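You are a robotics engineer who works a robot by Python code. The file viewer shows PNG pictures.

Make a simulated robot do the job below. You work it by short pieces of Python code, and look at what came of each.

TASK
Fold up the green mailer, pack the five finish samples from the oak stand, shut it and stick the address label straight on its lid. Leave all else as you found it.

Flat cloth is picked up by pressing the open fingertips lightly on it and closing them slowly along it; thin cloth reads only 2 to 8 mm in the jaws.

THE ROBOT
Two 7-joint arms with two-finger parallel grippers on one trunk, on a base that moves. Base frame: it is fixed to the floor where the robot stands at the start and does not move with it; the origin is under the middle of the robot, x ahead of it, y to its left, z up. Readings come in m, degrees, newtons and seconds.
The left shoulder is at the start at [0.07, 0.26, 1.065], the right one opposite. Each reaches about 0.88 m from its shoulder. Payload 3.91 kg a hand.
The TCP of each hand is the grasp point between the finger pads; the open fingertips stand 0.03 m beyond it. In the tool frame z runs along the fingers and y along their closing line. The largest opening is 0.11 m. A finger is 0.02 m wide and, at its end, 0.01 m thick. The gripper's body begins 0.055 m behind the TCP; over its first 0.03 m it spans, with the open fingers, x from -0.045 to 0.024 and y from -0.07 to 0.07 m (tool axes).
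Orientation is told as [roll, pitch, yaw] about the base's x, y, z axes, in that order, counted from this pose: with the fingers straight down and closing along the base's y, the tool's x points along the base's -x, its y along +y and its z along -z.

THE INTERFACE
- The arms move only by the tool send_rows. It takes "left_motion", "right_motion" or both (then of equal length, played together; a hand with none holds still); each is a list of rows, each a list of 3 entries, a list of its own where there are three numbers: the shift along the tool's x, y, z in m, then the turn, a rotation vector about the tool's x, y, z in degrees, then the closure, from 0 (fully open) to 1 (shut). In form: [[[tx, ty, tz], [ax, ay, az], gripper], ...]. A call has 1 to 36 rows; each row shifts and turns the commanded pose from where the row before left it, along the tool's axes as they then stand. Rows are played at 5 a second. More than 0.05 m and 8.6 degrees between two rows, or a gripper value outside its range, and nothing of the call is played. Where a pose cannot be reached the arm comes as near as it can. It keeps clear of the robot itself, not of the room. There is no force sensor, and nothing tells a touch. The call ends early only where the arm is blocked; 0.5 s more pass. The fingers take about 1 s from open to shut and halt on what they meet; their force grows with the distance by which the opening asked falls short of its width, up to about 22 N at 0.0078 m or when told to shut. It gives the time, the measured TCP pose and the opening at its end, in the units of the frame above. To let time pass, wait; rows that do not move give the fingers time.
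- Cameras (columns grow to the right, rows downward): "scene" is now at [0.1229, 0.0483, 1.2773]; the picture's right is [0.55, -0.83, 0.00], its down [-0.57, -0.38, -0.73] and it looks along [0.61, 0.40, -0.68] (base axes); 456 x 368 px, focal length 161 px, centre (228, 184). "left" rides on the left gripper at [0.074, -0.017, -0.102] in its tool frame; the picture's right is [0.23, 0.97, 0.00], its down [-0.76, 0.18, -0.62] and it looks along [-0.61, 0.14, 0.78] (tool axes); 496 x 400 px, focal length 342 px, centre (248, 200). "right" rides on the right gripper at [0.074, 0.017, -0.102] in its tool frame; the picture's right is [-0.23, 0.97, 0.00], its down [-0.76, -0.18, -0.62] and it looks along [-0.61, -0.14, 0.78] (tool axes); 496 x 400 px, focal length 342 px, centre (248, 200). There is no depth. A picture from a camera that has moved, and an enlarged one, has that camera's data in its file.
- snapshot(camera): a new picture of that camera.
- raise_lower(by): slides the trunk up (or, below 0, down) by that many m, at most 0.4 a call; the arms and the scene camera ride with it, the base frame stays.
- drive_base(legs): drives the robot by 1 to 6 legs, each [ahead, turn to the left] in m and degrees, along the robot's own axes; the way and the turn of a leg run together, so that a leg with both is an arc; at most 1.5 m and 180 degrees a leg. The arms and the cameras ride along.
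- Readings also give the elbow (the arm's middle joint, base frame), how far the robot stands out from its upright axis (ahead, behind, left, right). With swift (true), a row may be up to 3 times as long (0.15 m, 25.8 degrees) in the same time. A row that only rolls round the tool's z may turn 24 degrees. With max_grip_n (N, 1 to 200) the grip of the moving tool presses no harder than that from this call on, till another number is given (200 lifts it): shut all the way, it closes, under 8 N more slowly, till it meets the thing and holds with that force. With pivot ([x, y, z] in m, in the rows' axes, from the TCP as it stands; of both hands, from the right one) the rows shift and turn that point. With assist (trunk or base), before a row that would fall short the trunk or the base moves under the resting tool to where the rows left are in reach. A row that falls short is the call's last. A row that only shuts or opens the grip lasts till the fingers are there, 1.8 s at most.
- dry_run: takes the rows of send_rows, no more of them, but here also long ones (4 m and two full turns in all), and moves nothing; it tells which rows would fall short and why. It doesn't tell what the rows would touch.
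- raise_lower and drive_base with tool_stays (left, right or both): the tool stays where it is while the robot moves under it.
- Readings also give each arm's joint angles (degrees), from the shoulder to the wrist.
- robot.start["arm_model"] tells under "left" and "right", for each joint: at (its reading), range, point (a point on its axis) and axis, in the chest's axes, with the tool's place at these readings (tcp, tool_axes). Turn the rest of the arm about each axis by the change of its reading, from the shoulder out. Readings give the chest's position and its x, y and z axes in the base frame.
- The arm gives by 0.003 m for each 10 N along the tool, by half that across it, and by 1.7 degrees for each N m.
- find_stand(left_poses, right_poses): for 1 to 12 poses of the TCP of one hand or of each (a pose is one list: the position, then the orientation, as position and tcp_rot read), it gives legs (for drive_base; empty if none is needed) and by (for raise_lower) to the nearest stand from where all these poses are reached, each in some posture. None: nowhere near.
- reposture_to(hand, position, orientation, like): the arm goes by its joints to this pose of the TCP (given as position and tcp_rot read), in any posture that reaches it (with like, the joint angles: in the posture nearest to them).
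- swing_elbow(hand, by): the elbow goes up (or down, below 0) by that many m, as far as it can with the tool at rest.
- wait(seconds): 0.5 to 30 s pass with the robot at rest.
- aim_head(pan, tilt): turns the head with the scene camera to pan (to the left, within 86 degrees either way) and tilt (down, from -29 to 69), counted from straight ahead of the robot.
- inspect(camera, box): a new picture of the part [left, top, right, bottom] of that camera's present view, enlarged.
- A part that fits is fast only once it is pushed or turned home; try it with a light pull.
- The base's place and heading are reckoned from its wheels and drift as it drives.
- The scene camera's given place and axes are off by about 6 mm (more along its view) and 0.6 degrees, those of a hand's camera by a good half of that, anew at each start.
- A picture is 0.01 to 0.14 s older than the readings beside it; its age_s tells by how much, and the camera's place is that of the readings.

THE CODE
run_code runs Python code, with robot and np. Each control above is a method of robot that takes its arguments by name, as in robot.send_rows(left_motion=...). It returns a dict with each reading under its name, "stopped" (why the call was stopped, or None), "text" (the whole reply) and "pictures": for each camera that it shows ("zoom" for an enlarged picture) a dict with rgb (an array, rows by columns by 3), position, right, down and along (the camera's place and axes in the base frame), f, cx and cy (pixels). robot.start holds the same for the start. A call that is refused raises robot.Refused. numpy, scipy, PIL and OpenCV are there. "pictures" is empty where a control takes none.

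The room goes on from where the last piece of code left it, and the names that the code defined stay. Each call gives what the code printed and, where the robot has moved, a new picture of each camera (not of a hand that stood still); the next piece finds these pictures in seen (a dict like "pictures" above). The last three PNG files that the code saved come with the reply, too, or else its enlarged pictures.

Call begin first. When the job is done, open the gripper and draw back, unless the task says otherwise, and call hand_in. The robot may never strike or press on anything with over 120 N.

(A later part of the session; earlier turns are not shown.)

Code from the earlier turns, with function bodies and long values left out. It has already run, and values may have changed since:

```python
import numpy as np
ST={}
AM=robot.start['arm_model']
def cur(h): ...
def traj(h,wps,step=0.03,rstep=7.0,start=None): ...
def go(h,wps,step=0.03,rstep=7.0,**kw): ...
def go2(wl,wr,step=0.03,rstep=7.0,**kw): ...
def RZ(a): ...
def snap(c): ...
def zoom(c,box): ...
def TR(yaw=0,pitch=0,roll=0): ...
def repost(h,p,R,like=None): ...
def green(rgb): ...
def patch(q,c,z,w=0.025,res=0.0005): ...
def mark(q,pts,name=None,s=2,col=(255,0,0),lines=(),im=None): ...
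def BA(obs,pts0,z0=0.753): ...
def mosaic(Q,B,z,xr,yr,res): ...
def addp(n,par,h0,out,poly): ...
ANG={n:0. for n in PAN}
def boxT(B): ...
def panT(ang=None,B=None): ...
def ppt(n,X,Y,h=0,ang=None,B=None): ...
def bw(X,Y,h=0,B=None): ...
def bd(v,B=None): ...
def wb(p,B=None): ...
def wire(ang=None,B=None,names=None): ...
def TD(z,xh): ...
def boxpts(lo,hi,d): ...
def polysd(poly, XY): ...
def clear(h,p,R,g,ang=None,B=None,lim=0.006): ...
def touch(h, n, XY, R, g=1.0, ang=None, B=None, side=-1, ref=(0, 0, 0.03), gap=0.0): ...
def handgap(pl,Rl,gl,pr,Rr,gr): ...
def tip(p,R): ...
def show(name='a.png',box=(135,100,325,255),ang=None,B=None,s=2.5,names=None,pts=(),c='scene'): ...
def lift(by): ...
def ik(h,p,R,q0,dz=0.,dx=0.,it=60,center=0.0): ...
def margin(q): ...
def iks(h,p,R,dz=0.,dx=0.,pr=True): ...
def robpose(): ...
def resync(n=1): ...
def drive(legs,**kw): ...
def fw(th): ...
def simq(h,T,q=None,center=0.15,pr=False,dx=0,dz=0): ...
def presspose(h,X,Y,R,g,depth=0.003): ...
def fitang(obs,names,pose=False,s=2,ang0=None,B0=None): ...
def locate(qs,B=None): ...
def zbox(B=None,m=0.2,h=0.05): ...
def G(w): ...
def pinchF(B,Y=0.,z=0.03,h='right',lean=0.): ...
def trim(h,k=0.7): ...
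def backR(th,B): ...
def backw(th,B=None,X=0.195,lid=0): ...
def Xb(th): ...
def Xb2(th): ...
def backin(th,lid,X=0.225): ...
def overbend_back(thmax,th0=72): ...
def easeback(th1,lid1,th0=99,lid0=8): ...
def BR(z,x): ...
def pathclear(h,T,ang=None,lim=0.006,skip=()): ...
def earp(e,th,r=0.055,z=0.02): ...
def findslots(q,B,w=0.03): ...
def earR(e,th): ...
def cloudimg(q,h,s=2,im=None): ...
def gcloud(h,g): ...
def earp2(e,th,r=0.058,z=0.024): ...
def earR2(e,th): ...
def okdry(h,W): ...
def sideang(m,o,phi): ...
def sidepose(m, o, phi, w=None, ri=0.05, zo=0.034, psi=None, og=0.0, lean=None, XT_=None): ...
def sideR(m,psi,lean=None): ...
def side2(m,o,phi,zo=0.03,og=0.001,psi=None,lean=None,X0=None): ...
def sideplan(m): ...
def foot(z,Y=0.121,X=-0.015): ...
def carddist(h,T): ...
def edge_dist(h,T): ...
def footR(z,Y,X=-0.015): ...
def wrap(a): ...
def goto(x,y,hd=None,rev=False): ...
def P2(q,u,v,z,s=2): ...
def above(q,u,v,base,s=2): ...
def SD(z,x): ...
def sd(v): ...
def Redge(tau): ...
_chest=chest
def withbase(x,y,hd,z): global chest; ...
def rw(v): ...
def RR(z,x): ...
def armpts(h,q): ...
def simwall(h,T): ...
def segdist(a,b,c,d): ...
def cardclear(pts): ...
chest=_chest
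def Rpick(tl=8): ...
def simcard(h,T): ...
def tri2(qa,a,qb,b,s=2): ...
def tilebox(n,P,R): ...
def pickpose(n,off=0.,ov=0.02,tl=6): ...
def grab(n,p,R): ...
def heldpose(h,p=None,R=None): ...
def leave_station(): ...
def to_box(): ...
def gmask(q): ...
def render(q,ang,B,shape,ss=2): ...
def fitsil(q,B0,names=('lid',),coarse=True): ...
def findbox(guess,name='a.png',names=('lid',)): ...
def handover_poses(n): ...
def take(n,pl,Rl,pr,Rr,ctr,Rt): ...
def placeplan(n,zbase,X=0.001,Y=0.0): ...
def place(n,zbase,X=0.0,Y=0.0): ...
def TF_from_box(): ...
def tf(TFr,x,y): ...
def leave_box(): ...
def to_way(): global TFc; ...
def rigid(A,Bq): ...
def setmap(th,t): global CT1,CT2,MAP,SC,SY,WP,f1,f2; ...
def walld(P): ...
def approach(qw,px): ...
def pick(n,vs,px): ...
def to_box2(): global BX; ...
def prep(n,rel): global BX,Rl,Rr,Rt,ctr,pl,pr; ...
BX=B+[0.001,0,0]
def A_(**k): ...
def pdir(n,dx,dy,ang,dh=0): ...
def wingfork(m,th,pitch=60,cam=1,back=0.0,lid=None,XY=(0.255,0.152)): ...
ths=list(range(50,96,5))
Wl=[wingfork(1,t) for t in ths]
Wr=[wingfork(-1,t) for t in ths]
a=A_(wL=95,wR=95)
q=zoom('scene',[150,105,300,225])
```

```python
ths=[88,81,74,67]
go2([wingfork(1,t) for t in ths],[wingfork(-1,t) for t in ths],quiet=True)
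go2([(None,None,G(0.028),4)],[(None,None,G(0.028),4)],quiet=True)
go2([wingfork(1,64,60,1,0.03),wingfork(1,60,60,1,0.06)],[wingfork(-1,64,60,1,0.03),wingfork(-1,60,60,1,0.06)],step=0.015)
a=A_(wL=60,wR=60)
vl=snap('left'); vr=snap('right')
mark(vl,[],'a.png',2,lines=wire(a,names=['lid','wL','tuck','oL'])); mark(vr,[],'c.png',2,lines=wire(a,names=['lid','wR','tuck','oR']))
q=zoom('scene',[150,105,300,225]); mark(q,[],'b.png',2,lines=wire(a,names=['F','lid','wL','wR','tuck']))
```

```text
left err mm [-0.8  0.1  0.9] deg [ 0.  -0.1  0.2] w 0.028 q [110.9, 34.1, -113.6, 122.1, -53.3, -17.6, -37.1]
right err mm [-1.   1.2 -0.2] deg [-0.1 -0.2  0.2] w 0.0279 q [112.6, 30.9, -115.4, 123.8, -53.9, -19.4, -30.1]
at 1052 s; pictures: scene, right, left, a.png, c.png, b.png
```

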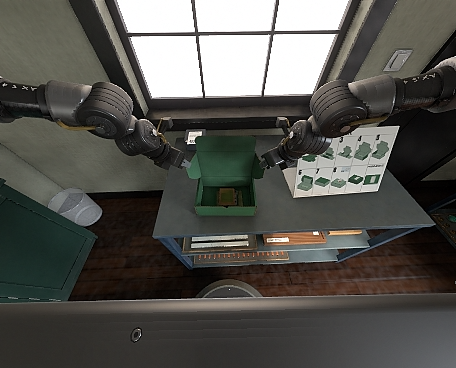

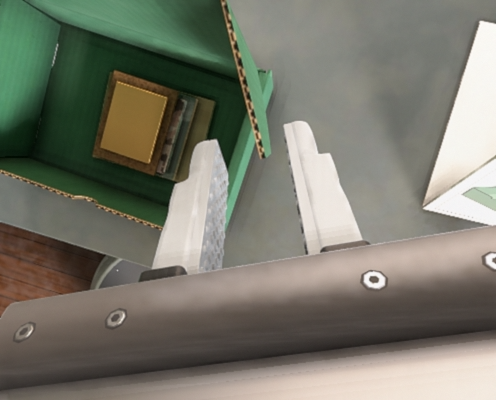

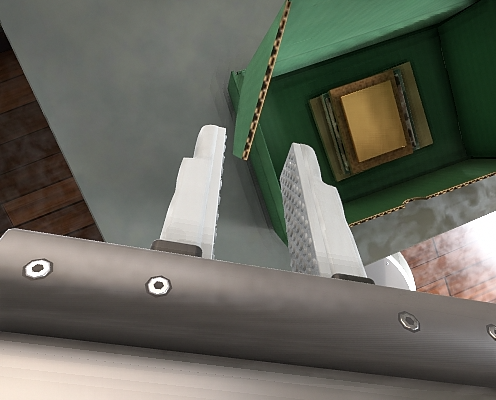

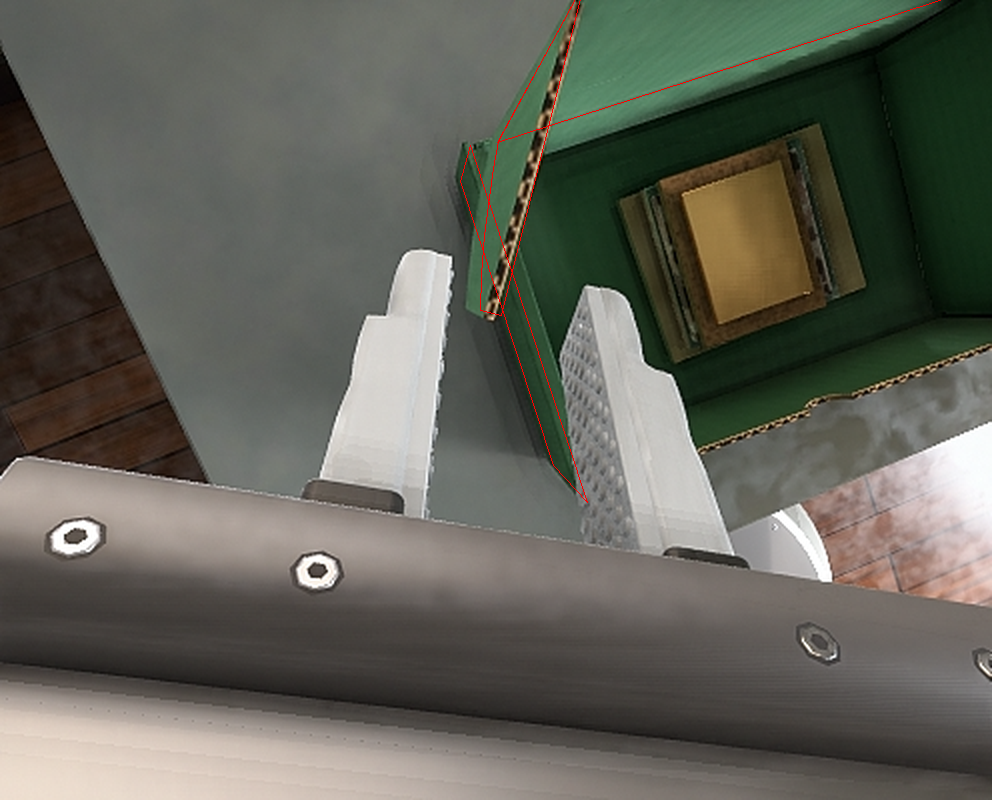

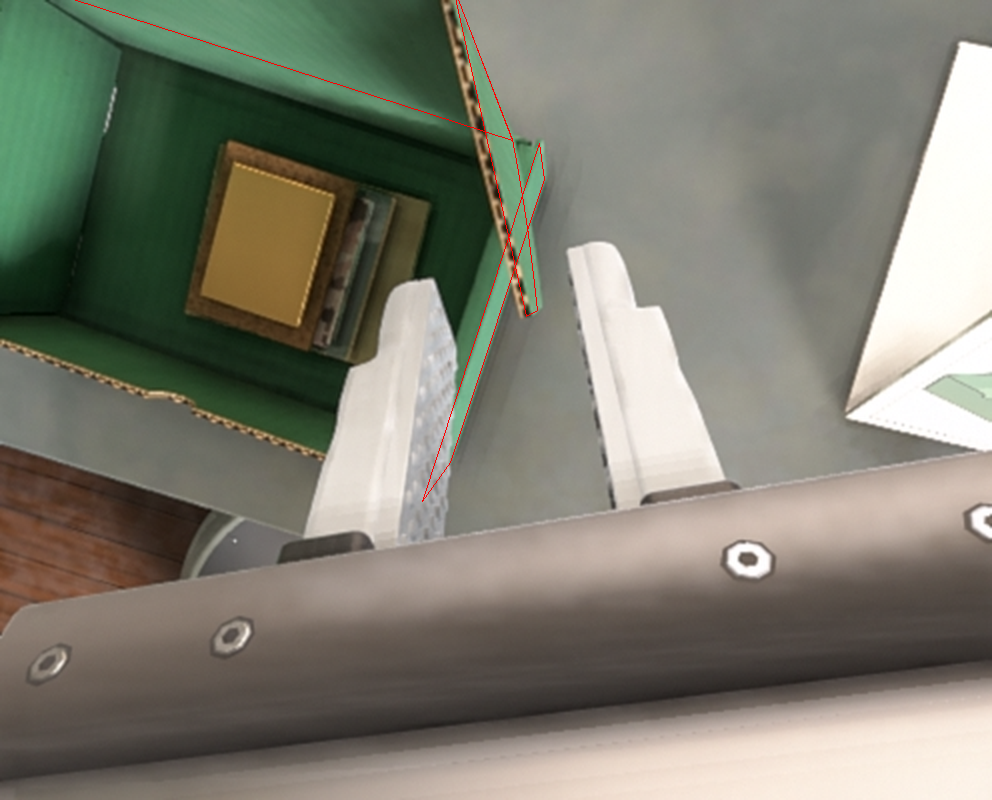

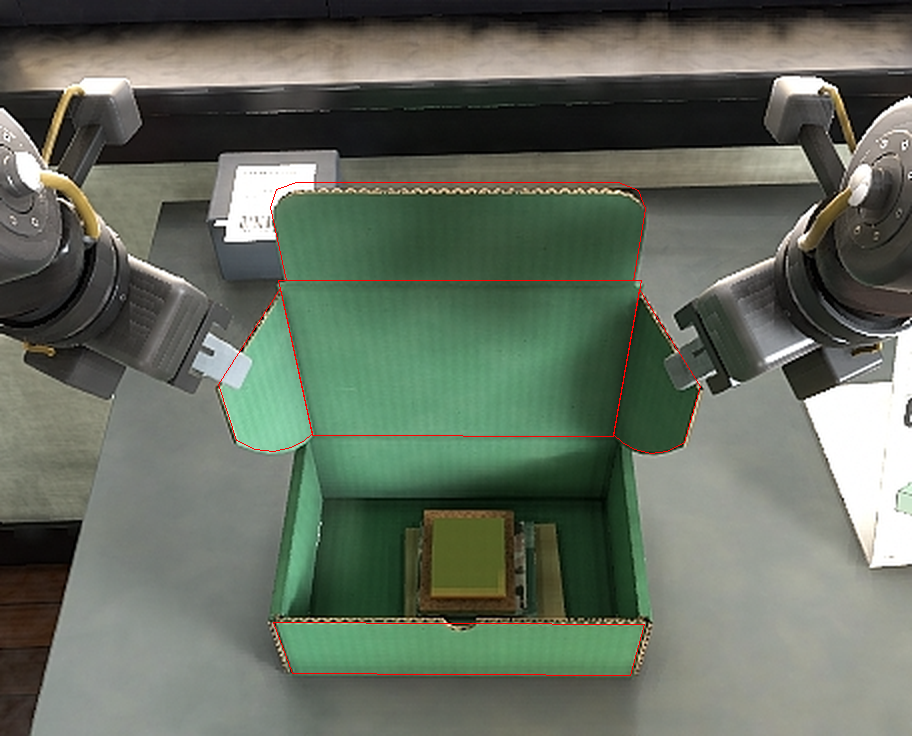

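```python
ANG['wL']=58.;ANG['wR']=60.;ANG['tuck']=1.5
def tuckfork(m,tau,diag=28,cam=1,back=0.0,lid=None,Y0=0.02,s=0.034):
    a=A_(tuck=tau)
    if lid is not None: a['lid']=lid
    up=pdir('tuck',1,0,a); side=pdir('tuck',0,m,a); c,s_=np.cos(np.radians(diag)),np.sin(np.radians(diag))
    z=-c*up-s_*side; x=cam*(c*side-s_*up); R=TD(z,x)
    return tip(ppt('tuck',0.316+s,m*Y0,0,a)-z*back,R),R
for h,m in(('left',1),('right',-1)):
  for diag in(20,32):
    for cam in(1,-1):
        W=[tuckfork(m,1,diag,cam,0.09)+(G(0.025),),tuckfork(m,1,diag,cam)]+[tuckfork(m,t,diag,cam,lid=1+t*0.05)+(G(0.003),) for t in range(10,111,10)]
        T=traj(h,W)
        print(h,diag,cam,simq(h,T),simq(h,traj(h,W[:2])),[{k:v for k,v in clear(h,*tuckfork(m,t,diag,cam),G(0.003),A_(tuck=t),lim=0.04).items()} for t in(1,110)])
print(AM['left'] if 0 else [ (j['range']) for j in robot.start['arm_model']['left']['joints']] if 'joints' in robot.start['arm_model']['left'] else robot.start['arm_model']['left'])
```

```text
left 20 1 (0, np.float64(0.0507), array([  93.,   -8., -147.,  107.,  -43., -115.,   91.])) (17, np.float64(0.0), array([ 109.,   11., -107.,   77.,  -60.,   26.,   72.])) [{'lid': (29.1, 'f+'), 'tuck': (0.1, 'f-')}, {'F': (39.2, 'wrist'), 'eFL': (37.6, 'wrist'), 'oL': (37.8, 'wrist'), 'iL': (34.8, 'wrist'), 'lid': (23.3, 'f-'), 'tuck': (0.1, 'f-'), 'wL': (36.7, 'cam')}]
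left 20 -1 (0, np.float64(0.0507), array([  93.,   -8., -147.,  107.,  -43., -115.,  -89.])) (23, np.float64(0.0), array([ 111.,   11., -110.,   78.,  -57.,   28., -106.])) [{'lid': (29.1, 'f-'), 'tuck': (0.1, 'f+')}, {'F': (39.2, 'wrist'), 'eFL': (37.6, 'wrist'), 'oL': (37.8, 'wrist'), 'iL': (34.8, 'wrist'), 'lid': (23.3, 'f+'), 'tuck': (0.1, 'f+')}]
left 32 1 (18, np.float64(0.0), array([ 37.,  27., -88., 102.,  54.,  -0., -71.])) (19, np.float64(0.0), array([102.,  19., -98.,  81., -56.,  24.,  69.])) [{'lid': (27.2, 'f-'), 'tuck': (0.1, 'f-')}, {'F': (35.8, 'wrist'), 'eFL': (31.4, 'wrist'), 'oL': (29.7, 'wrist'), 'tL': (37.8, 'wrist'), 'iL': (32.2, 'wrist'), 'lid': (21.5, 'f-'), 'tuck': (0.1, 'f-'), 'wL': (16.2, 'cam')}]
left 32 -1 (0, np.float64(0.1185), array([  94.,   -7., -147.,  109.,  -61., -115.,  -76.])) (25, np.float64(0.0), array([ 105.,   19., -104.,   83.,  -50.,   26., -108.])) [{'lid': (27.2, 'f+'), 'tuck': (0.1, 'f+')}, {'F': (35.8, 'wrist'), 'eFL': (31.4, 'wrist'), 'oL': (29.7, 'wrist'), 'tL': (37.8, 'wrist'), 'iL': (32.2, 'wrist'), 'lid': (21.5, 'f+'), 'tuck': (0.1, 'f+')}]
right 20 1 (0, np.float64(0.175), array([ 110.,  -23., -147.,  115.,  -84.,  -74.,  172.])) (17, np.float64(0.0), array([ 109.,   11., -106.,   78.,  -60.,   25.,   76.])) [{'lid': (29.1, 'f-'), 'tuck': (0.1, 'f-')}, {'F': (39.2, 'wrist'), 'eFR': (37.6, 'wrist'), 'oR': (37.8, 'wrist'), 'iR': (34.8, 'wrist'), 'lid': (23.3, 'f+'), 'tuck': (0.1, 'f+'), 'wR': (35.7, 'cam')}]
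right 20 -1 (0, np.float64(0.0769), array([  92.,   -9., -147.,  106.,  -38., -115.,  -95.])) (23, np.float64(0.0), array([ 111.,   10., -110.,   79.,  -57.,   26., -102.])) [{'lid': (29.1, 'f+'), 'tuck': (0.1, 'f+')}, {'F': (39.2, 'wrist'), 'eFR': (37.6, 'wrist'), 'oR': (37.8, 'wrist'), 'iR': (34.8, 'wrist'), 'lid': (23.3, 'f-'), 'tuck': (0.1, 'f-')}]
right 32 1 (18, np.float64(0.0), array([ 38.,  24., -91., 102.,  59.,  -3., -74.])) (20, np.float64(0.0), array([102.,  19., -98.,  83., -56.,  21.,  73.])) [{'lid': (27.2, 'f+'), 'tuck': (0.1, 'f-')}, {'F': (35.8, 'wrist'), 'eFR': (31.4, 'wrist'), 'oR': (29.7, 'wrist'), 'tR': (37.8, 'wrist'), 'iR': (32.2, 'wrist'), 'lid': (21.5, 'f+'), 'tuck': (0.1, 'f-'), 'wR': (16.1, 'cam')}]
right 32 -1 (0, np.float64(0.0983), array([  93.,   -8., -147.,  108.,  -57., -115.,  -80.])) (23, np.float64(0.0), array([ 105.,   19., -104.,   84.,  -50.,   23., -104.])) [{'lid': (27.2, 'f-'), 'tuck': (0.1, 'f+')}, {'F': (35.8, 'wrist'), 'eFR': (31.4, 'wrist'), 'oR': (29.7, 'wrist'), 'tR': (37.8, 'wrist'), 'iR': (32.2, 'wrist'), 'lid': (21.5, 'f-'), 'tuck': (0.1, 'f+')}]
{'at': [128.95, 26.08, -117.41, 87.86, -83.65, 34.68, 145.23], 'range': [[-66.0, 170.0], [-23.0, 147.0], [-147.0, 147.0], [2.0, 144.0], [-84.0, 84.0], [-115.0, 115.0], [-172.0, 172.0]], 'point': [[0.0698, 0.1876, 0.0001], [0.0698, 0.26, 0.0001], [0.1491, 0.3099, 0.0643], [0.3525, 0.4016, 0.2104], [0.517, 0.235, 0.2068], [0.5532, 0.2602, 0.143], [0.5531, 0.2602, 0.088]], 'axis': [[0.0, -1.0, -0.0002], [-0.6288, -0.0001, 0.7775], [-0.6983, -0.4396, -0.5649], [0.4009, 0.4136, -0.8175], [-0.6758, -0.469, -0.5687], [-0.5704, 0.8213, 0.0004], [0.0006, -0.0001, 1.0]], 'slides': [False, False, False, False, False, False, False], 'tcp': [0.5531, 0.2602, -0.047], 'tool_axes': [[-1.0, -0.0003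, 0.0006], [-0.0003, 1.0, 0.0001], [-0.0006, 0.0001, -1.0]]}
at 1052 s; pictures: none, as the robot has not moved
```

```python
Wr=[wingfork(-1,60,60,1,0.12),(rw([0.40,-0.36,-0.10]),RR([0,0.2,-1],[1,0.3,0]))]
print(simcard('right',traj('right',Wr))); assert okdry('right',Wr); go('right',Wr)
Wl=[wingfork(1,60,60,1,0.14),(tuckfork(1,1.5,35,1,0.08)[0]+bd([-0.05,0.06,0.0]),BR([0.1,-0.45,-0.85],[0.6,0.8,-0.2])),tuckfork(1,1.5,35,1,0.075)+(G(0.03),)]
T=traj('left',Wl); print(simq('left',T),pathclear('left',T,lim=0.03))
for diag in(35,42):
    W=Wl[:2]+[tuckfork(1,1.5,diag,1,0.075),tuckfork(1,1.5,diag,1,Y0=0.01)]
    T0=traj('left',W); q=simq('left',T0)[2]
    for t in range(10,111,10):
        pR=tuckfork(1,t,diag,1,lid=1+t*0.05,Y0=0.01); q,e,pts=ik('left',*pR,q,it=30,center=0.15); print(diag,t,q.round(),round(e,4),np.round(wb(pts[3]),2))
```

```text
(np.float64(0.291), np.float64(0.183), 5, array([ 137.,   61., -117.,  126.,  -79.,   31.,  -41.]))
right dry: every row is in reach
right err mm [-1.5  0.3 -0.9] deg [ 0.4 -0.   0.2] w 0.0279 q [138.7, 60.8, -119.7, 126.0, -77.0, 31.6, -41.5]
(14, np.float64(0.0), array([107.,  26., -96.,  84., -59.,  30.,  67.])) {'tuck': (17.7, 'f+', 21)}
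35 10 [ 99.  24. -94.  92. -52.  11.  69.] 0.0 [-0.12  0.38  0.5 ]
35 20 [ 97.  27. -92. 103. -50.  -3.  68.] 0.0 [-0.12  0.4   0.49]
35 30 [ 94.  30. -91. 111. -47. -17.  64.] 0.0 [-0.13  0.41  0.47]
35 40 [ 89.  31. -89. 118. -44. -31.  56.] 0.0 [-0.13  0.42  0.44]
35 50 [ 81.  33. -87. 122. -35. -44.  41.] 0.0 [-0.14  0.43  0.4 ]
35 60 [ 68.  35. -84. 125. -15. -52.  12.] 0.0 [-0.17  0.44  0.33]
35 70 [ 54.  34. -81. 125.  13. -51. -26.] 0.0 [-0.2   0.44  0.26]
35 80 [ 44.  32. -80. 122.  30. -40. -51.] 0.0 [-0.24  0.42  0.21]
35 90 [ 38.  31. -79. 117.  37. -26. -63.] 0.0 [-0.26  0.41  0.18]
35 100 [ 34.  29. -79. 111.  40. -12. -70.] 0.0 [-0.27  0.4   0.17]
35 110 [ 32.  27. -78. 103.  42.   3. -73.] 0.0 [-0.28  0.39  0.16]
42 10 [ 95.  28. -91.  93. -48.  12.  66.] 0.0 [-0.12  0.4   0.48]
42 20 [ 92.  31. -89. 102. -45.  -1.  62.] 0.0 [-0.13  0.42  0.46]
42 30 [ 88.  33. -87. 110. -42. -13.  56.] 0.0 [-0.14  0.43  0.44]
42 40 [ 83.  35. -86. 116. -37. -25.  46.] 0.0 [-0.15  0.44  0.41]
42 50 [ 76.  37. -84. 120. -27. -35.  30.] 0.0 [-0.16  0.45  0.37]
42 60 [ 66.  38. -82. 123. -13. -41.   7.] 0.0 [-0.18  0.46  0.32]
42 70 [ 55.  38. -80. 123.   5. -39. -19.] 0.0 [-0.21  0.46  0.27]
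42 80 [ 46.  36. -78. 120.  19. -32. -40.] 0.0 [-0.24  0.45  0.23]
42 90 [ 40.  34. -78. 116.  27. -21. -54.] 0.0 [-0.25  0.44  0.2 ]
42 100 [ 37.  33. -77. 110.  31.  -8. -63.] 0.0 [-0.27  0.43  0.19]
42 110 [ 35.  30. -77. 103.  34.   5. -70.] 0.0 [-0.27  0.41  0.17]
at 1054 s; pictures: scene, right
```

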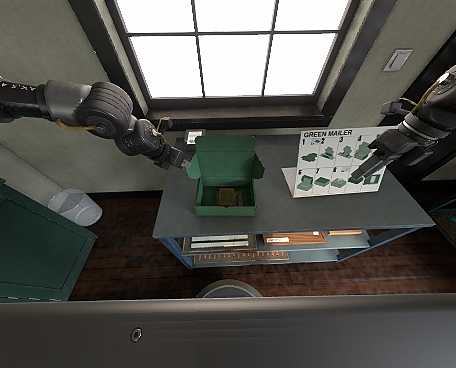

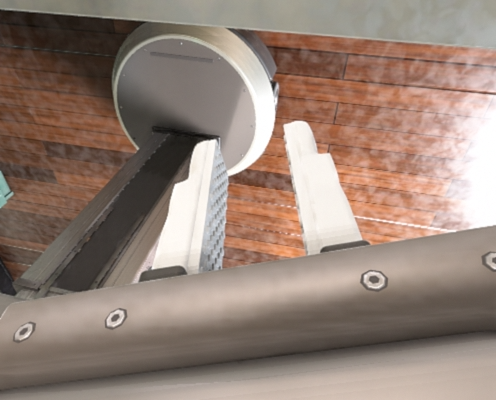

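```python
TF=lambda t,back=0,lid=None: tuckfork(1,t,35,1,back,lid,Y0=0.0,s=0.036)
for t in(1,30,60,90,108): print(t,clear('left',*TF(t),G(0.003),A_(tuck=t),lim=0.035))
Wl=Wl[:2]+[TF(1.5,0.075)+(G(0.03),),TF(1.5,0.06)]
assert okdry('left',Wl); go('left',Wl); print(trim('left')); go('left',[TF(1.5,0.058)],quiet=True)
print(okdry('left',[TF(1.5)]+[TF(t,0,1+t*0.05) for t in range(8,112,7)]))
mark(snap('left'),[],'a.png',2,lines=wire(names=['lid','wL','tuck','oL']))
q=zoom('scene',[150,95,300,215]); mark(q,[],'b.png',2,lines=wire(names=['F','lid','wL','wR','tuck']))
```

```text
1 {'lid': (28.8, 'f-'), 'tuck': (0.1, 'f-')}
30 {'lid': (28.8, 'f-'), 'tuck': (0.1, 'f+')}
60 {'lid': (28.8, 'f-'), 'tuck': (0.1, 'f+')}
90 {'lid': (28.8, 'f-'), 'tuck': (0.1, 'f+'), 'wL': (19.7, 'cam')}
108 {'oL': (34.6, 'wrist'), 'lid': (23.7, 'f-'), 'tuck': (0.1, 'f-'), 'wL': (4.9, 'cam')}
left dry: every row is in reach
left err mm [0.1 0.1 4.6] deg [-0.2 -0.1  0.1] w 0.029 q [105.6, 23.0, -94.5, 83.1, -58.2, 27.3, 69.7]
[ 0.  -0.7  4.4]
left dry: every row is in reach
True
at 1060 s; pictures: scene, left, a.png, b.png
```

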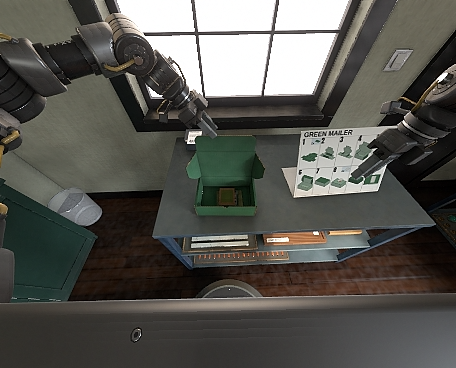

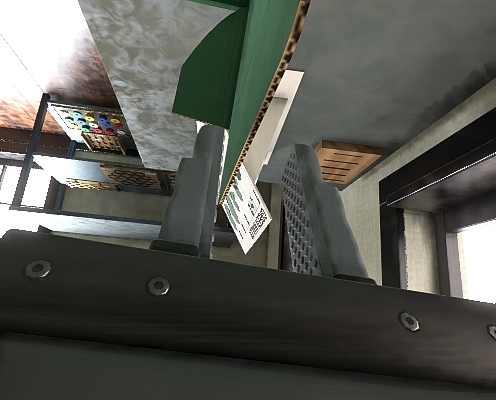

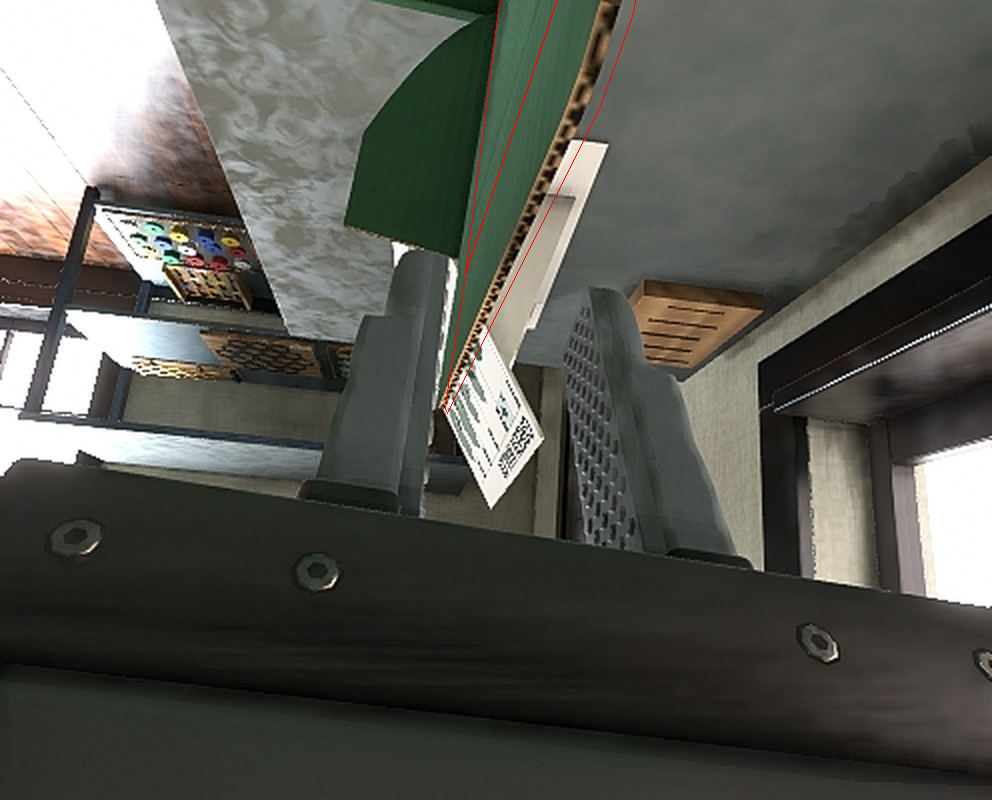

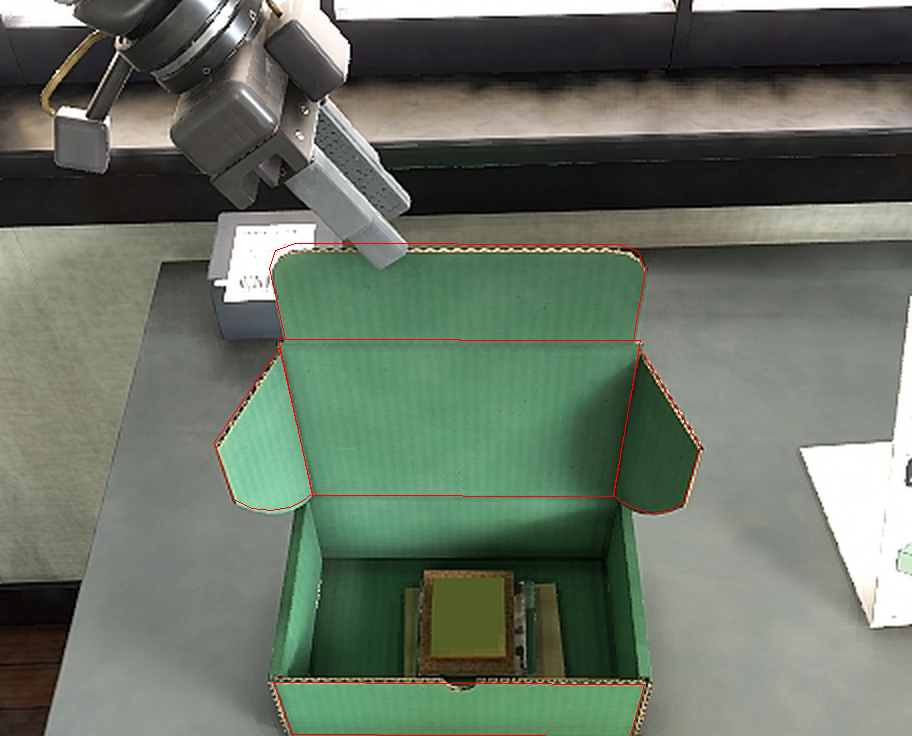

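```python
ANG['tuck']=3.5
for d,Y0,s_ in((31,0.0,0.038),(29,0.0,0.038),(31,-0.015,0.038),(33,-0.03,0.038)):
    TF=lambda t,back=0,lid=None: tuckfork(1,t,d,1,back,lid,Y0=Y0,s=s_)
    W=[TF(3,0.06),TF(3)]+[TF(t,0,1+t*0.05) for t in range(10,112,7)]
    print(d,Y0,clear('left',*TF(108),G(0.003),A_(tuck=108),lim=0.035),simq('left',traj('left',W))); okdry('left',W)
```

```text
31 0.0 {'eFL': (34.9, 'wrist'), 'oL': (34.6, 'wrist'), 'lid': (26.1, 'f-'), 'tuck': (0.1, 'f-'), 'wL': (17.0, 'cam')} (18, np.float64(0.0), array([ 37.,  24., -89., 103.,  55.,  -4., -73.]))
left dry: every row is in reach
29 0.0 {'lid': (26.4, 'f-'), 'tuck': (0.1, 'f-'), 'wL': (22.2, 'cam')} (18, np.float64(0.0), array([ 37.,  23., -90., 103.,  58.,  -5., -74.]))
left dry: every row is in reach
31 -0.015 {'lid': (26.1, 'f-'), 'tuck': (0.1, 'f-'), 'wL': (24.2, 'cam')} (19, np.float64(0.0), array([ 39.,  22., -92., 102.,  58.,  -6., -74.]))
left dry: every row is in reach
33 -0.03 {'lid': (25.9, 'f-'), 'tuck': (0.1, 'f-'), 'wL': (31.8, 'cam')} (21, np.float64(0.0), array([ 41.,  21., -94., 101.,  57.,  -6., -73.]))
left dry: every row is in reach
at 1060 s; pictures: scene
```

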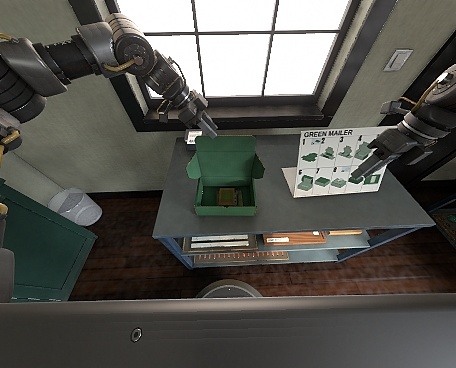

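```python
TF=lambda t,back=0,lid=None: tuckfork(1,t,32,1,back,lid,Y0=-0.02,s=0.036)
print(ST['left_gripper_width'],robpose())
go('left',[TF(3.5,0.06),TF(3.5,0.03)+(G(0.02),),TF(3.5)],step=0.015)
go('left',[(None,None,G(0.008),3),(None,None,G(0.002),3)])
LD=lambda t:1.1+t*0.05
W=[TF(t,0,LD(t)) for t in range(8,56,4)]+[TF(55,0,LD(55))]
assert okdry('left',W); go('left',W)
a=A_(tuck=55,lid=LD(55))
mark(snap('left'),[],'a.png',2,lines=wire(a,names=['lid','wL','wR','tuck','oL','oR']))
q=zoom('scene',[150,105,300,225]); mark(q,[],'b.png',2,lines=wire(a,names=['F','lid','wL','wR','tuck']))
```

```text
0.029 (array([-0.2038, -0.0505,  0.    ]), np.float64(15.700000000000017))
left err mm [-1.8  1.3 -0.1] deg [ 0.1 -0.1 -0.2] w 0.0201 q [102.4, 15.4, -97.5, 81.9, -54.8, 19.6, 72.2]
left err mm [-2.2  1.5  0.4] deg [ 0.1  0.  -0.1] w 0.0025 q [102.4, 15.4, -97.5, 81.9, -54.9, 19.7, 72.3]
left dry: every row is in reach
left err mm [-2.   0.2  0.7] deg [ 0.3 -0.  -0. ] w 0.0026 q [88.3, 26.0, -102.9, 122.8, -22.9, -55.8, 41.3]
at 1068 s; pictures: scene, left, a.png, b.png
```

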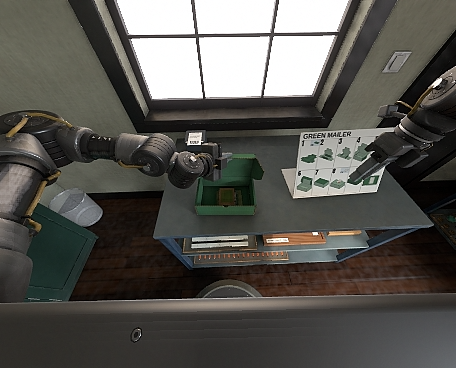

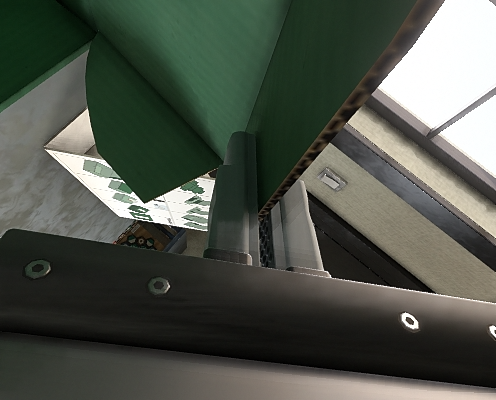

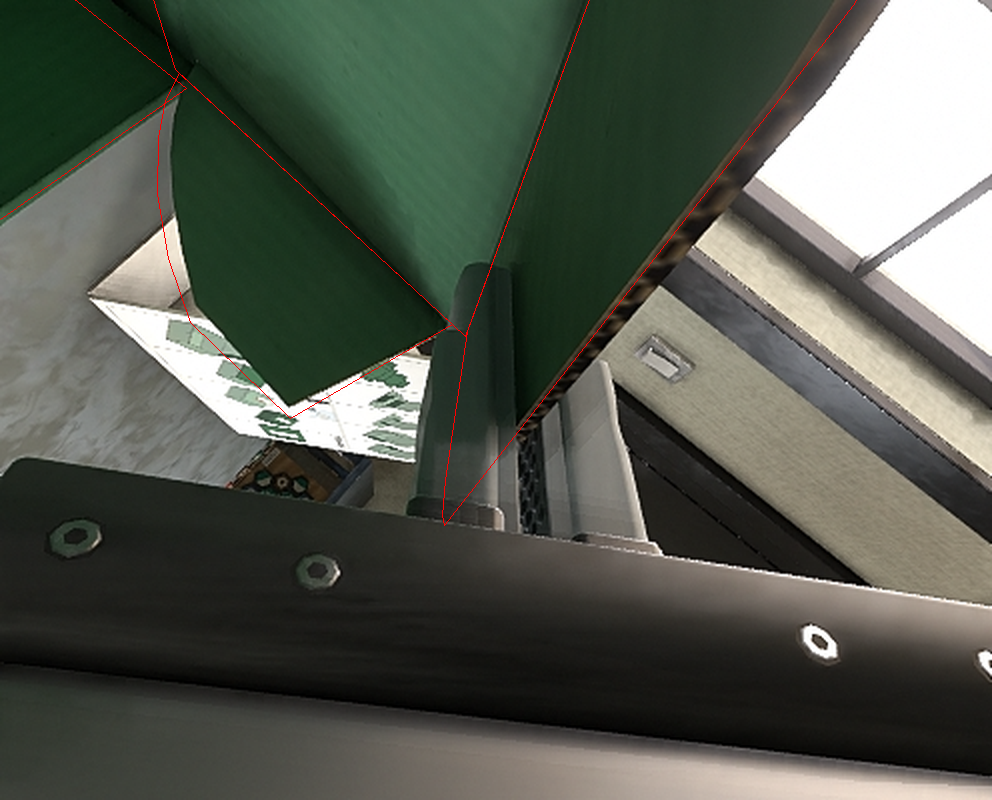

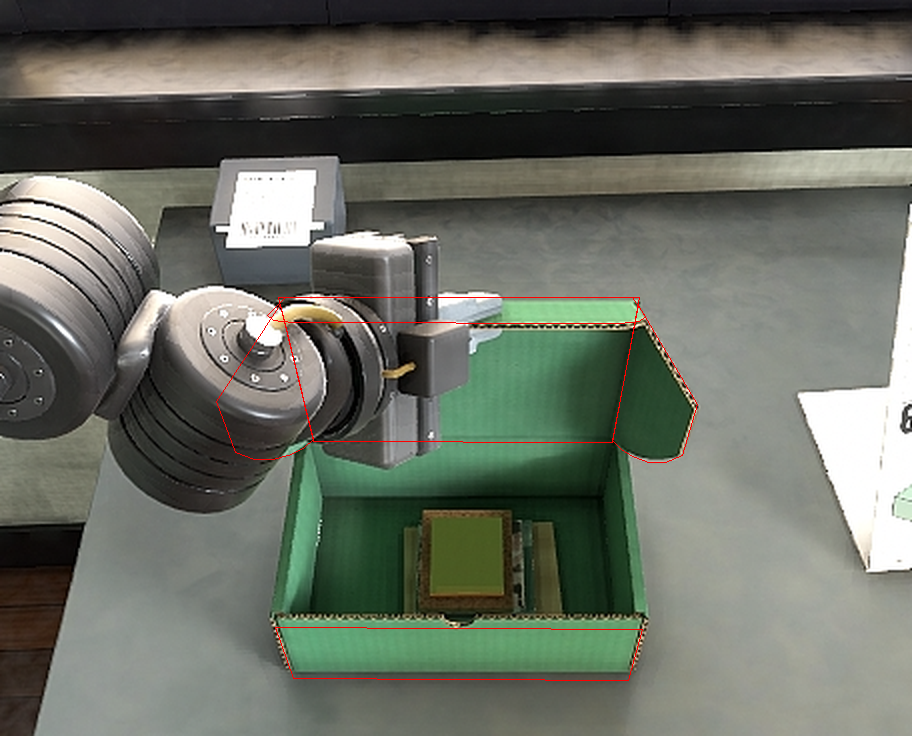

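```python
BX[:2]+=bd([0.007,0,0])[:2]
LD=lambda t:6.4+(t-52.5)*0.08
def TFz(t,dz=-0.0015,back=0): p_,R_=TF(t,back,LD(t)); return p_+[0,0,dz],R_
W=[TFz(t) for t in list(range(56,102,4))+[102]]
print([clear('left',*w,G(0.003),A_(tuck=102,lid=LD(102)),lim=0.03) for w in W[-1:]])
assert okdry('left',W); go('left',W)
a=A_(tuck=102,lid=LD(102))
mark(snap('left'),[],'a.png',2,lines=wire(a,names=['lid','wL','wR','tuck','oL','oR','B','F']))
q=zoom('scene',[150,105,300,225]); mark(q,[],'b.png',2,lines=wire(a,names=['F','lid','wL','wR','tuck']))
```

```text
[{'lid': (26.4, 'f-'), 'tuck': (-1.2, 'f+'), 'wL': (28.4, 'cam')}]
left dry: every row is in reach
left err mm [-2.6  1.4  2.2] deg [-0.2 -0.4 -0.2] w 0.0026 q [48.7, 21.0, -107.7, 102.2, 69.4, -12.0, -69.1]
at 1071 s; pictures: scene, left, a.png, b.png
```

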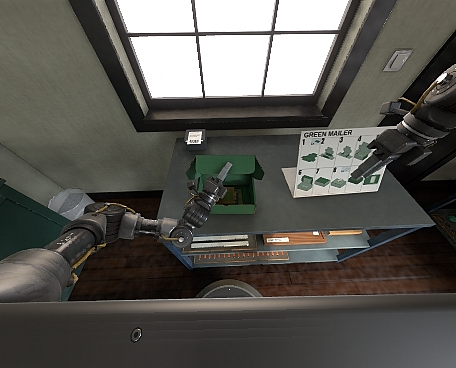

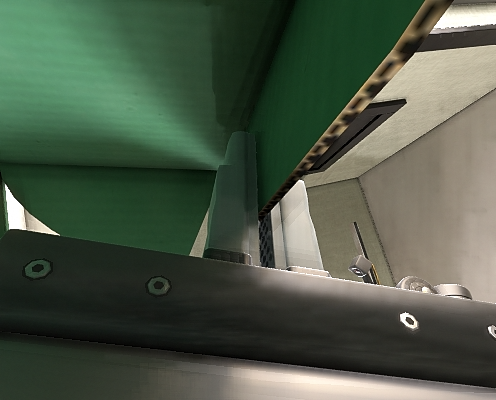

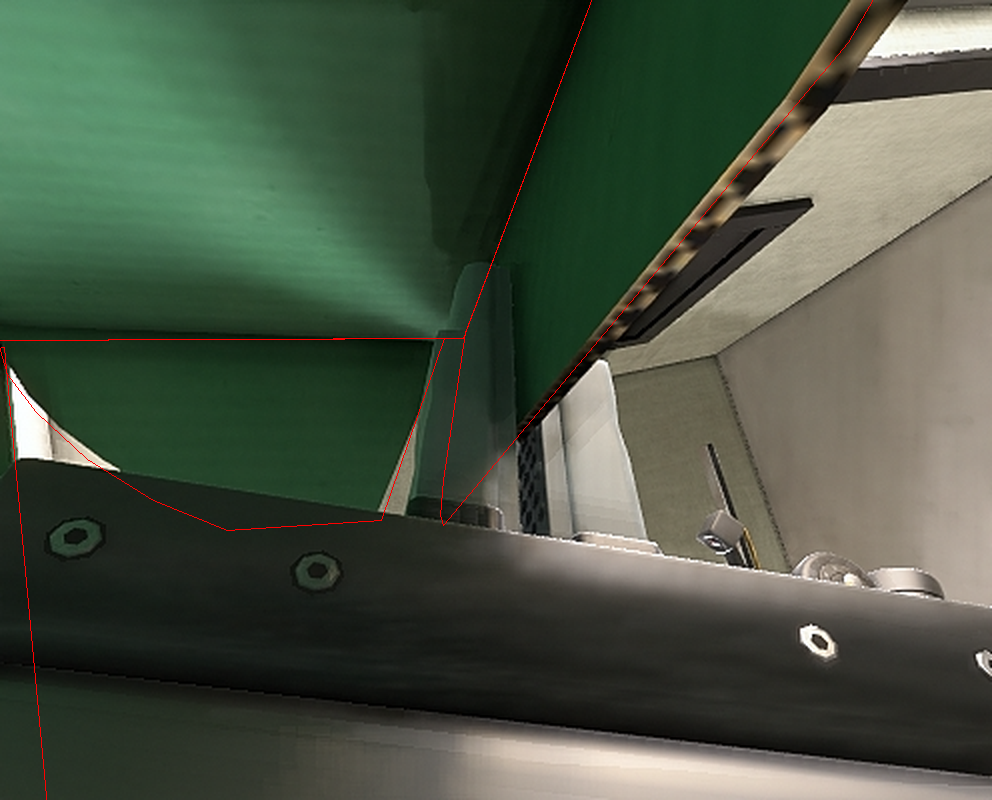

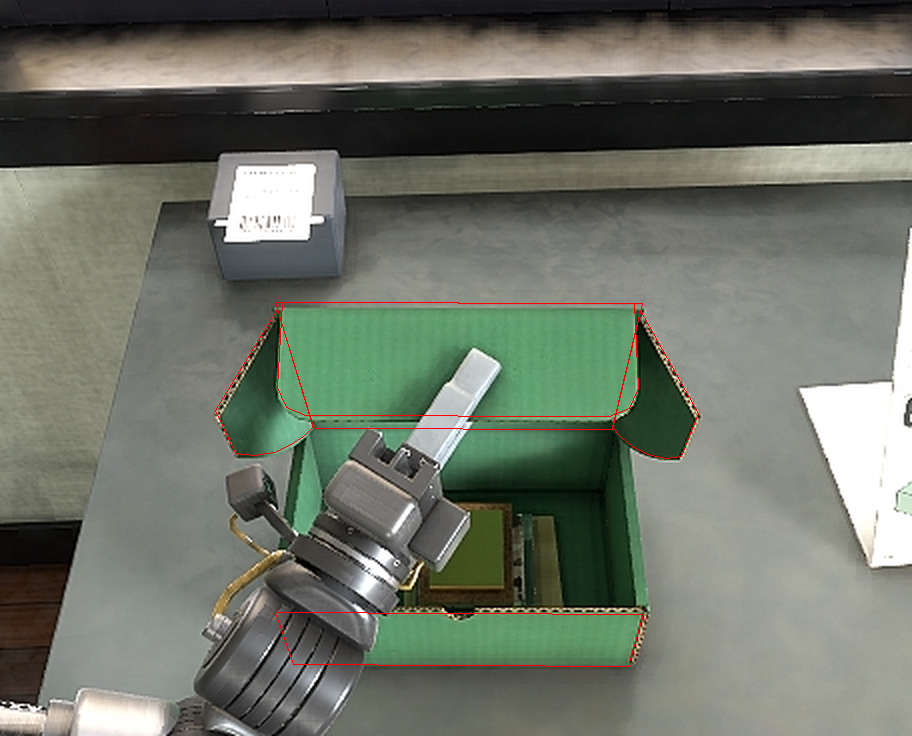

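```python
BX[:2]+=bd([0.002,0,0])[:2]
LD2=lambda t:2.0+(t-66)/(102-66)*8.8
W=[TF(t,0,LD2(t)) for t in(96,90,84,78,72,67)]
W=[(w[0]-[0,0,0.001],w[1]) for w in W]
assert okdry('left',W); go('left',W)
go('left',[(None,None,G(0.03),4)],quiet=True)
go('left',[TF(65,0.03,2.0),TF(64,0.075,2.0)],step=0.015)
ANG['tuck']=64.;ANG['lid']=2.0
mark(snap('left'),[],'a.png',2,lines=wire(names=['lid','wL','wR','tuck','oL','oR','B','F']))
Wl=[(tip(bw(-0.06,0.20,0.32),cur('left')[1]),),(rw([0.46,0.33,-0.13]),BR([0.2,-0.75,-0.6],[0.2,-0.6,0.8]),1.0)]
print(simq('left',traj('left',Wl)),pathclear('left',traj('left',Wl),lim=0.03)); okdry('left',Wl)
```

```text
left dry: every row is in reach
left err mm [-1.3  0.6  1.1] deg [ 0.  -0.2 -0.4] w 0.0026 q [74.2, 28.6, -100.1, 121.6, 10.1, -58.9, -2.0]
left err mm [-0.5  1.1 -1.4] deg [ 0.3 -0.2 -0.2] w 0.0299 q [81.6, 34.8, -100.5, 135.9, -7.2, -65.9, 18.0]
(0, np.float64(0.0125), array([ 100.,   78.,  -94.,  116.,  -48.,   33., -111.])) {'tuck': (29.0, 'f-', 0)}
left dry: left hand would fall short: row 4, 5, 6, 7 (row 4: joint 4 at its end (1 is at the shoulder); short by 0.017 m and 0.0 degrees; another posture of the arm reaches the last pose; with assist the robot looks for a place from which the rows are in reach)
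at 1077 s; pictures: scene, left, a.png
```

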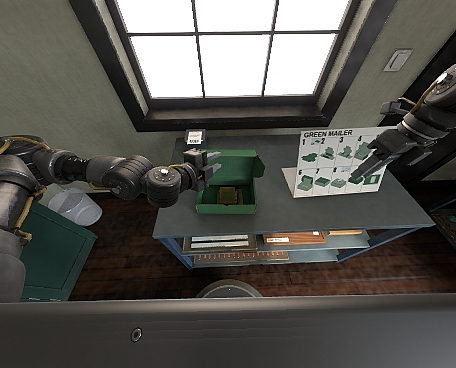

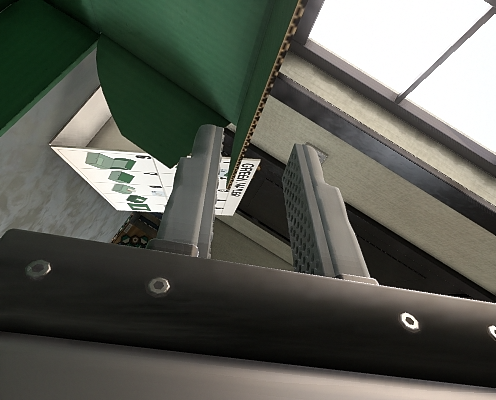

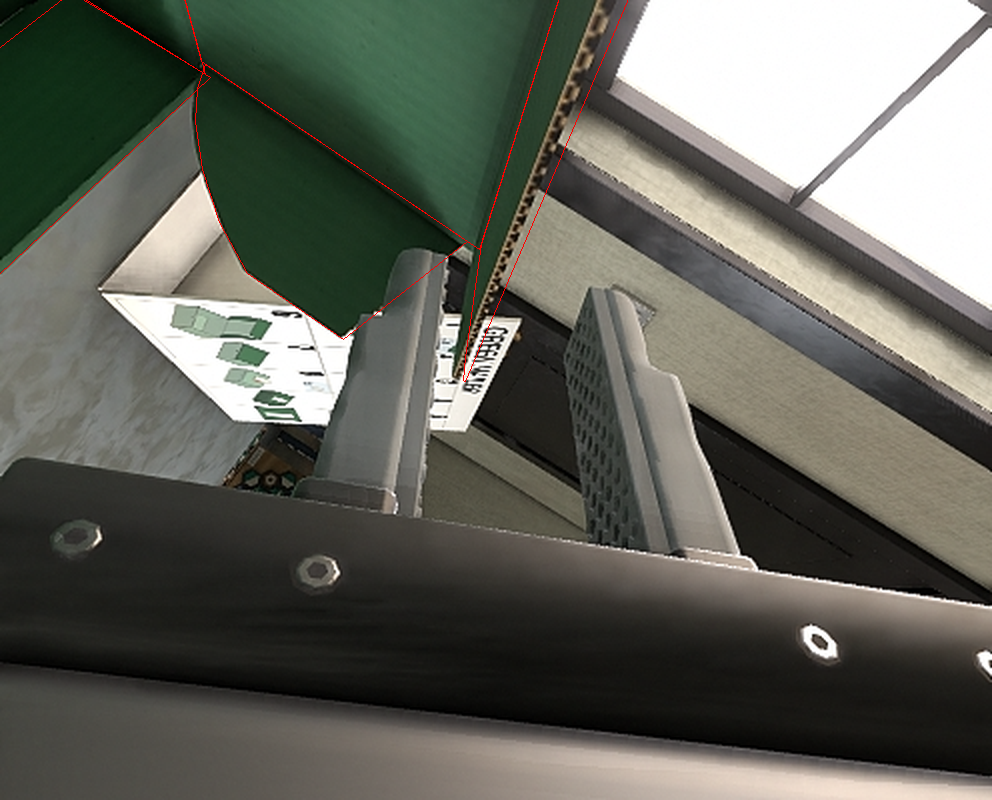

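```python
ANG['tuck']=67.
_chest_real=chest if not hasattr(chest,'__name__') or chest.__name__!='<lambda>' else _chest
print(chest.__name__, _chest.__name__)
p_,h_=robpose(); cz=chest()[0][2]; keep=chest
XYw=(0.262,0.153)
print([ (L,clear('left',*wingfork(1,92,42,1,0,L,XYw),G(0.003),A_(wL=92,lid=L),lim=0.03)) for L in(2,45,52,56)])
for back in(0,0.05,0.10):
  for dz in(0,-0.08):
    c_=p_+RZ(h_)@[-back,0,0]; withbase(c_[0],c_[1],h_,cz+dz)
    for h,m in(('left',1),('right',-1)):
        q=np.array([100,25,-110,110,-50,-25,-30.]); mm=99; em=0
        P=[wingfork(m,59,42,1,0.06,2,XYw)]*3+[wingfork(m,t,42,1,0,2,XYw) for t in range(59,93,8)]+[wingfork(m,92,42,1,0,L,XYw) for L in range(2,55,4)]+[wingfork(m,92,42,1,b,54,XYw) for b in(0.03,0.06)]
        for i,pR in enumerate(P):
            q,e,pts=ik(h,*pR,q,it=20,center=0.15)
            if i>1: mm=min(mm,margin(q)); em=max(em,e)
        print(back,dz,h,round(mm),round(em,3),q.round(),'elbow',np.round(wb(pts[3]),2))
chest=keep
```

```text
chest chest
[(2, {'lid': (29.9, 'f+'), 'tuck': (15.9, 'body'), 'wL': (0.1, 'f+')}), (45, {'F': (24.3, 'body'), 'eFL': (19.5, 'body'), 'oL': (20.5, 'body'), 'tL': (28.7, 'f-'), 'iL': (24.9, 'body'), 'lid': (29.9, 'f+'), 'tuck': (15.9, 'body'), 'wL': (0.1, 'f-')}), (52, {'F': (9.0, 'f-'), 'eFL': (9.4, 'f-'), 'oL': (7.7, 'f-'), 'tL': (9.7, 'f-'), 'iL': (8.5, 'f-'), 'lid': (29.9, 'f+'), 'tuck': (15.9, 'body'), 'wL': (0.1, 'f-'), 'table': (3.7, 'wrist')}), (56, {'F': (-1.0, 'f-'), 'eFL': (0.2, 'f-'), 'oL': (-0.9, 'f-'), 'tL': (-0.8, 'f-'), 'iL': (-0.4, 'f-'), 'lid': (29.9, 'f+'), 'tuck': (15.9, 'body'), 'wL': (0.1, 'f+'), 'table': (-23.2, 'wrist')})]
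0 0 left 0 0.089 [  77.    3. -147.  113.  -22. -115.  -12.] elbow [-0.12  0.26  0.34]
0 0 right 0 0.093 [  76.    1. -147.  112.  -17. -115.  -16.] elbow [-0.1  -0.26  0.34]
0 -0.08 left 0 0.177 [ 110.  -23. -147.  130.  -84.  -52.   78.] elbow [-0.14  0.09  0.47]
0 -0.08 right 0 0.179 [ 110.  -23. -147.  129.  -84.  -52.   78.] elbow [-0.14 -0.1   0.46]
0.05 0 left 0 0.061 [  77.    2. -147.  106.  -24. -115.   -9.] elbow [-0.17  0.25  0.34]
0.05 0 right 0 0.065 [  76.    1. -147.  105.  -19. -115.  -14.] elbow [-0.15 -0.25  0.34]
0.05 -0.08 left 0 0.069 [  89.    4. -147.  121.  -16. -115.  -17.] elbow [-0.15  0.27  0.34]
0.05 -0.08 right 0 0.088 [  89.    3. -147.  120.  -11. -115.  -23.] elbow [-0.14 -0.27  0.34]
0.1 0 left 0 0.033 [  76.    1. -147.   97.  -28. -115.   -4.] elbow [-0.22  0.24  0.33]
0.1 0 right 0 0.036 [  75.   -1. -147.   96.  -21. -115.  -11.] elbow [-0.21 -0.25  0.33]
0.1 -0.08 left 0 0.042 [  88.    3. -147.  112.  -19. -115.  -14.] elbow [-0.2   0.26  0.33]
0.1 -0.08 right 0 0.061 [  88.    2. -147.  111.  -12. -115.  -20.] elbow [-0.19 -0.26  0.33]
at 1077 s; pictures: none, as the robot has not moved
```

```python
def wingpush(m,th,L,gap=0.0,pitch=35,XY=(0.267,0.160)):
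    h='left' if m>0 else 'right'; n='wL' if m>0 else 'wR'; a=A_(**{n:th,'lid':L})
    up=pdir('lid',1,0,a); side=bd([0,m,0]); c,s=np.cos(np.radians(pitch)),np.sin(np.radians(pitch))
    R=TD(-c*side-s*up,c*up-s*side)
    p=touch(h,n,(XY[0],m*XY[1]),R,1.0,a,side=-1,gap=gap)
    return (p[0] if isinstance(p,tuple) else p),R
for h,m in(('left',1),('right',-1)):
    w0=wingpush(m,59,2,0.03)
    W=[(w0[0]+bd([-0.04,m*0.07,0.08]),w0[1],1.0),w0]+[wingpush(m,t,2) for t in range(59,95,7)]+[wingpush(m,94,L) for L in range(2,55,4)]
    T=traj(h,W); T0=traj(h,W[:2])
    print(h,simq(h,T),simcard(h,T),pathclear(h,T0,lim=0.03)); okdry(h,W[:2])
    n='wL' if m>0 else 'wR'
    for th,L in((59,2),(94,2),(94,30),(94,54)): print('  ',th,L,np.round(wb(tip(*wingpush(m,th,L)) if 0 else wingpush(m,th,L)[0]+wingpush(m,th,L)[1][:,2]*0.03),4),clear(h,*wingpush(m,th,L),1.0,A_(**{n:th,'lid':L}),lim=0.03))
```

```text
left (0, np.float64(0.0), array([  84.,   43., -146.,  111.,   38.,   -4., -172.])) (np.float64(0.525), np.float64(0.366), 0, array([  84.,   43., -146.,  111.,   38.,   -4., -172.])) {'tuck': (-0.2, 'f-', 5), 'wL': (29.1, 'f+', 23)}
left dry: every row is in reach
   59 2 [0.0421 0.1478 0.185 ] {'wL': (-0.0, 'f+')}
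   94 2 [0.0292 0.1192 0.1844] {'wL': (0.0, 'f-')}
   94 30 [-0.0143  0.1192  0.1483] {'wL': (-0.0, 'f-')}
   94 54 [-0.0344  0.1192  0.104 ] {'eFL': (15.4, 'f+'), 'oL': (10.3, 'f+'), 'tL': (10.3, 'f+'), 'iL': (11.4, 'f+'), 'wL': (0.0, 'f-')}
right (0, np.float64(0.004), array([  84.,   41., -147.,  113.,   41.,  -10., -172.])) (np.float64(0.105), np.float64(0.031), 0, array([  84.,   41., -147.,  113.,   41.,  -10., -172.])) {}
right dry: every row is in reach
   59 2 [ 0.0421 -0.1478  0.185 ] {'wR': (-0.0, 'f-')}
   94 2 [ 0.0292 -0.1192  0.1844] {'wR': (0.0, 'f+')}
   94 30 [-0.0143 -0.1192  0.1483] {'wR': (-0.0, 'f+')}
   94 54 [-0.0344 -0.1192  0.104 ] {'eFR': (15.4, 'f-'), 'oR': (10.3, 'f-'), 'tR': (10.3, 'f-'), 'iR': (11.4, 'f-'), 'wR': (0.0, 'f+')}
at 1077 s; pictures: scene
```

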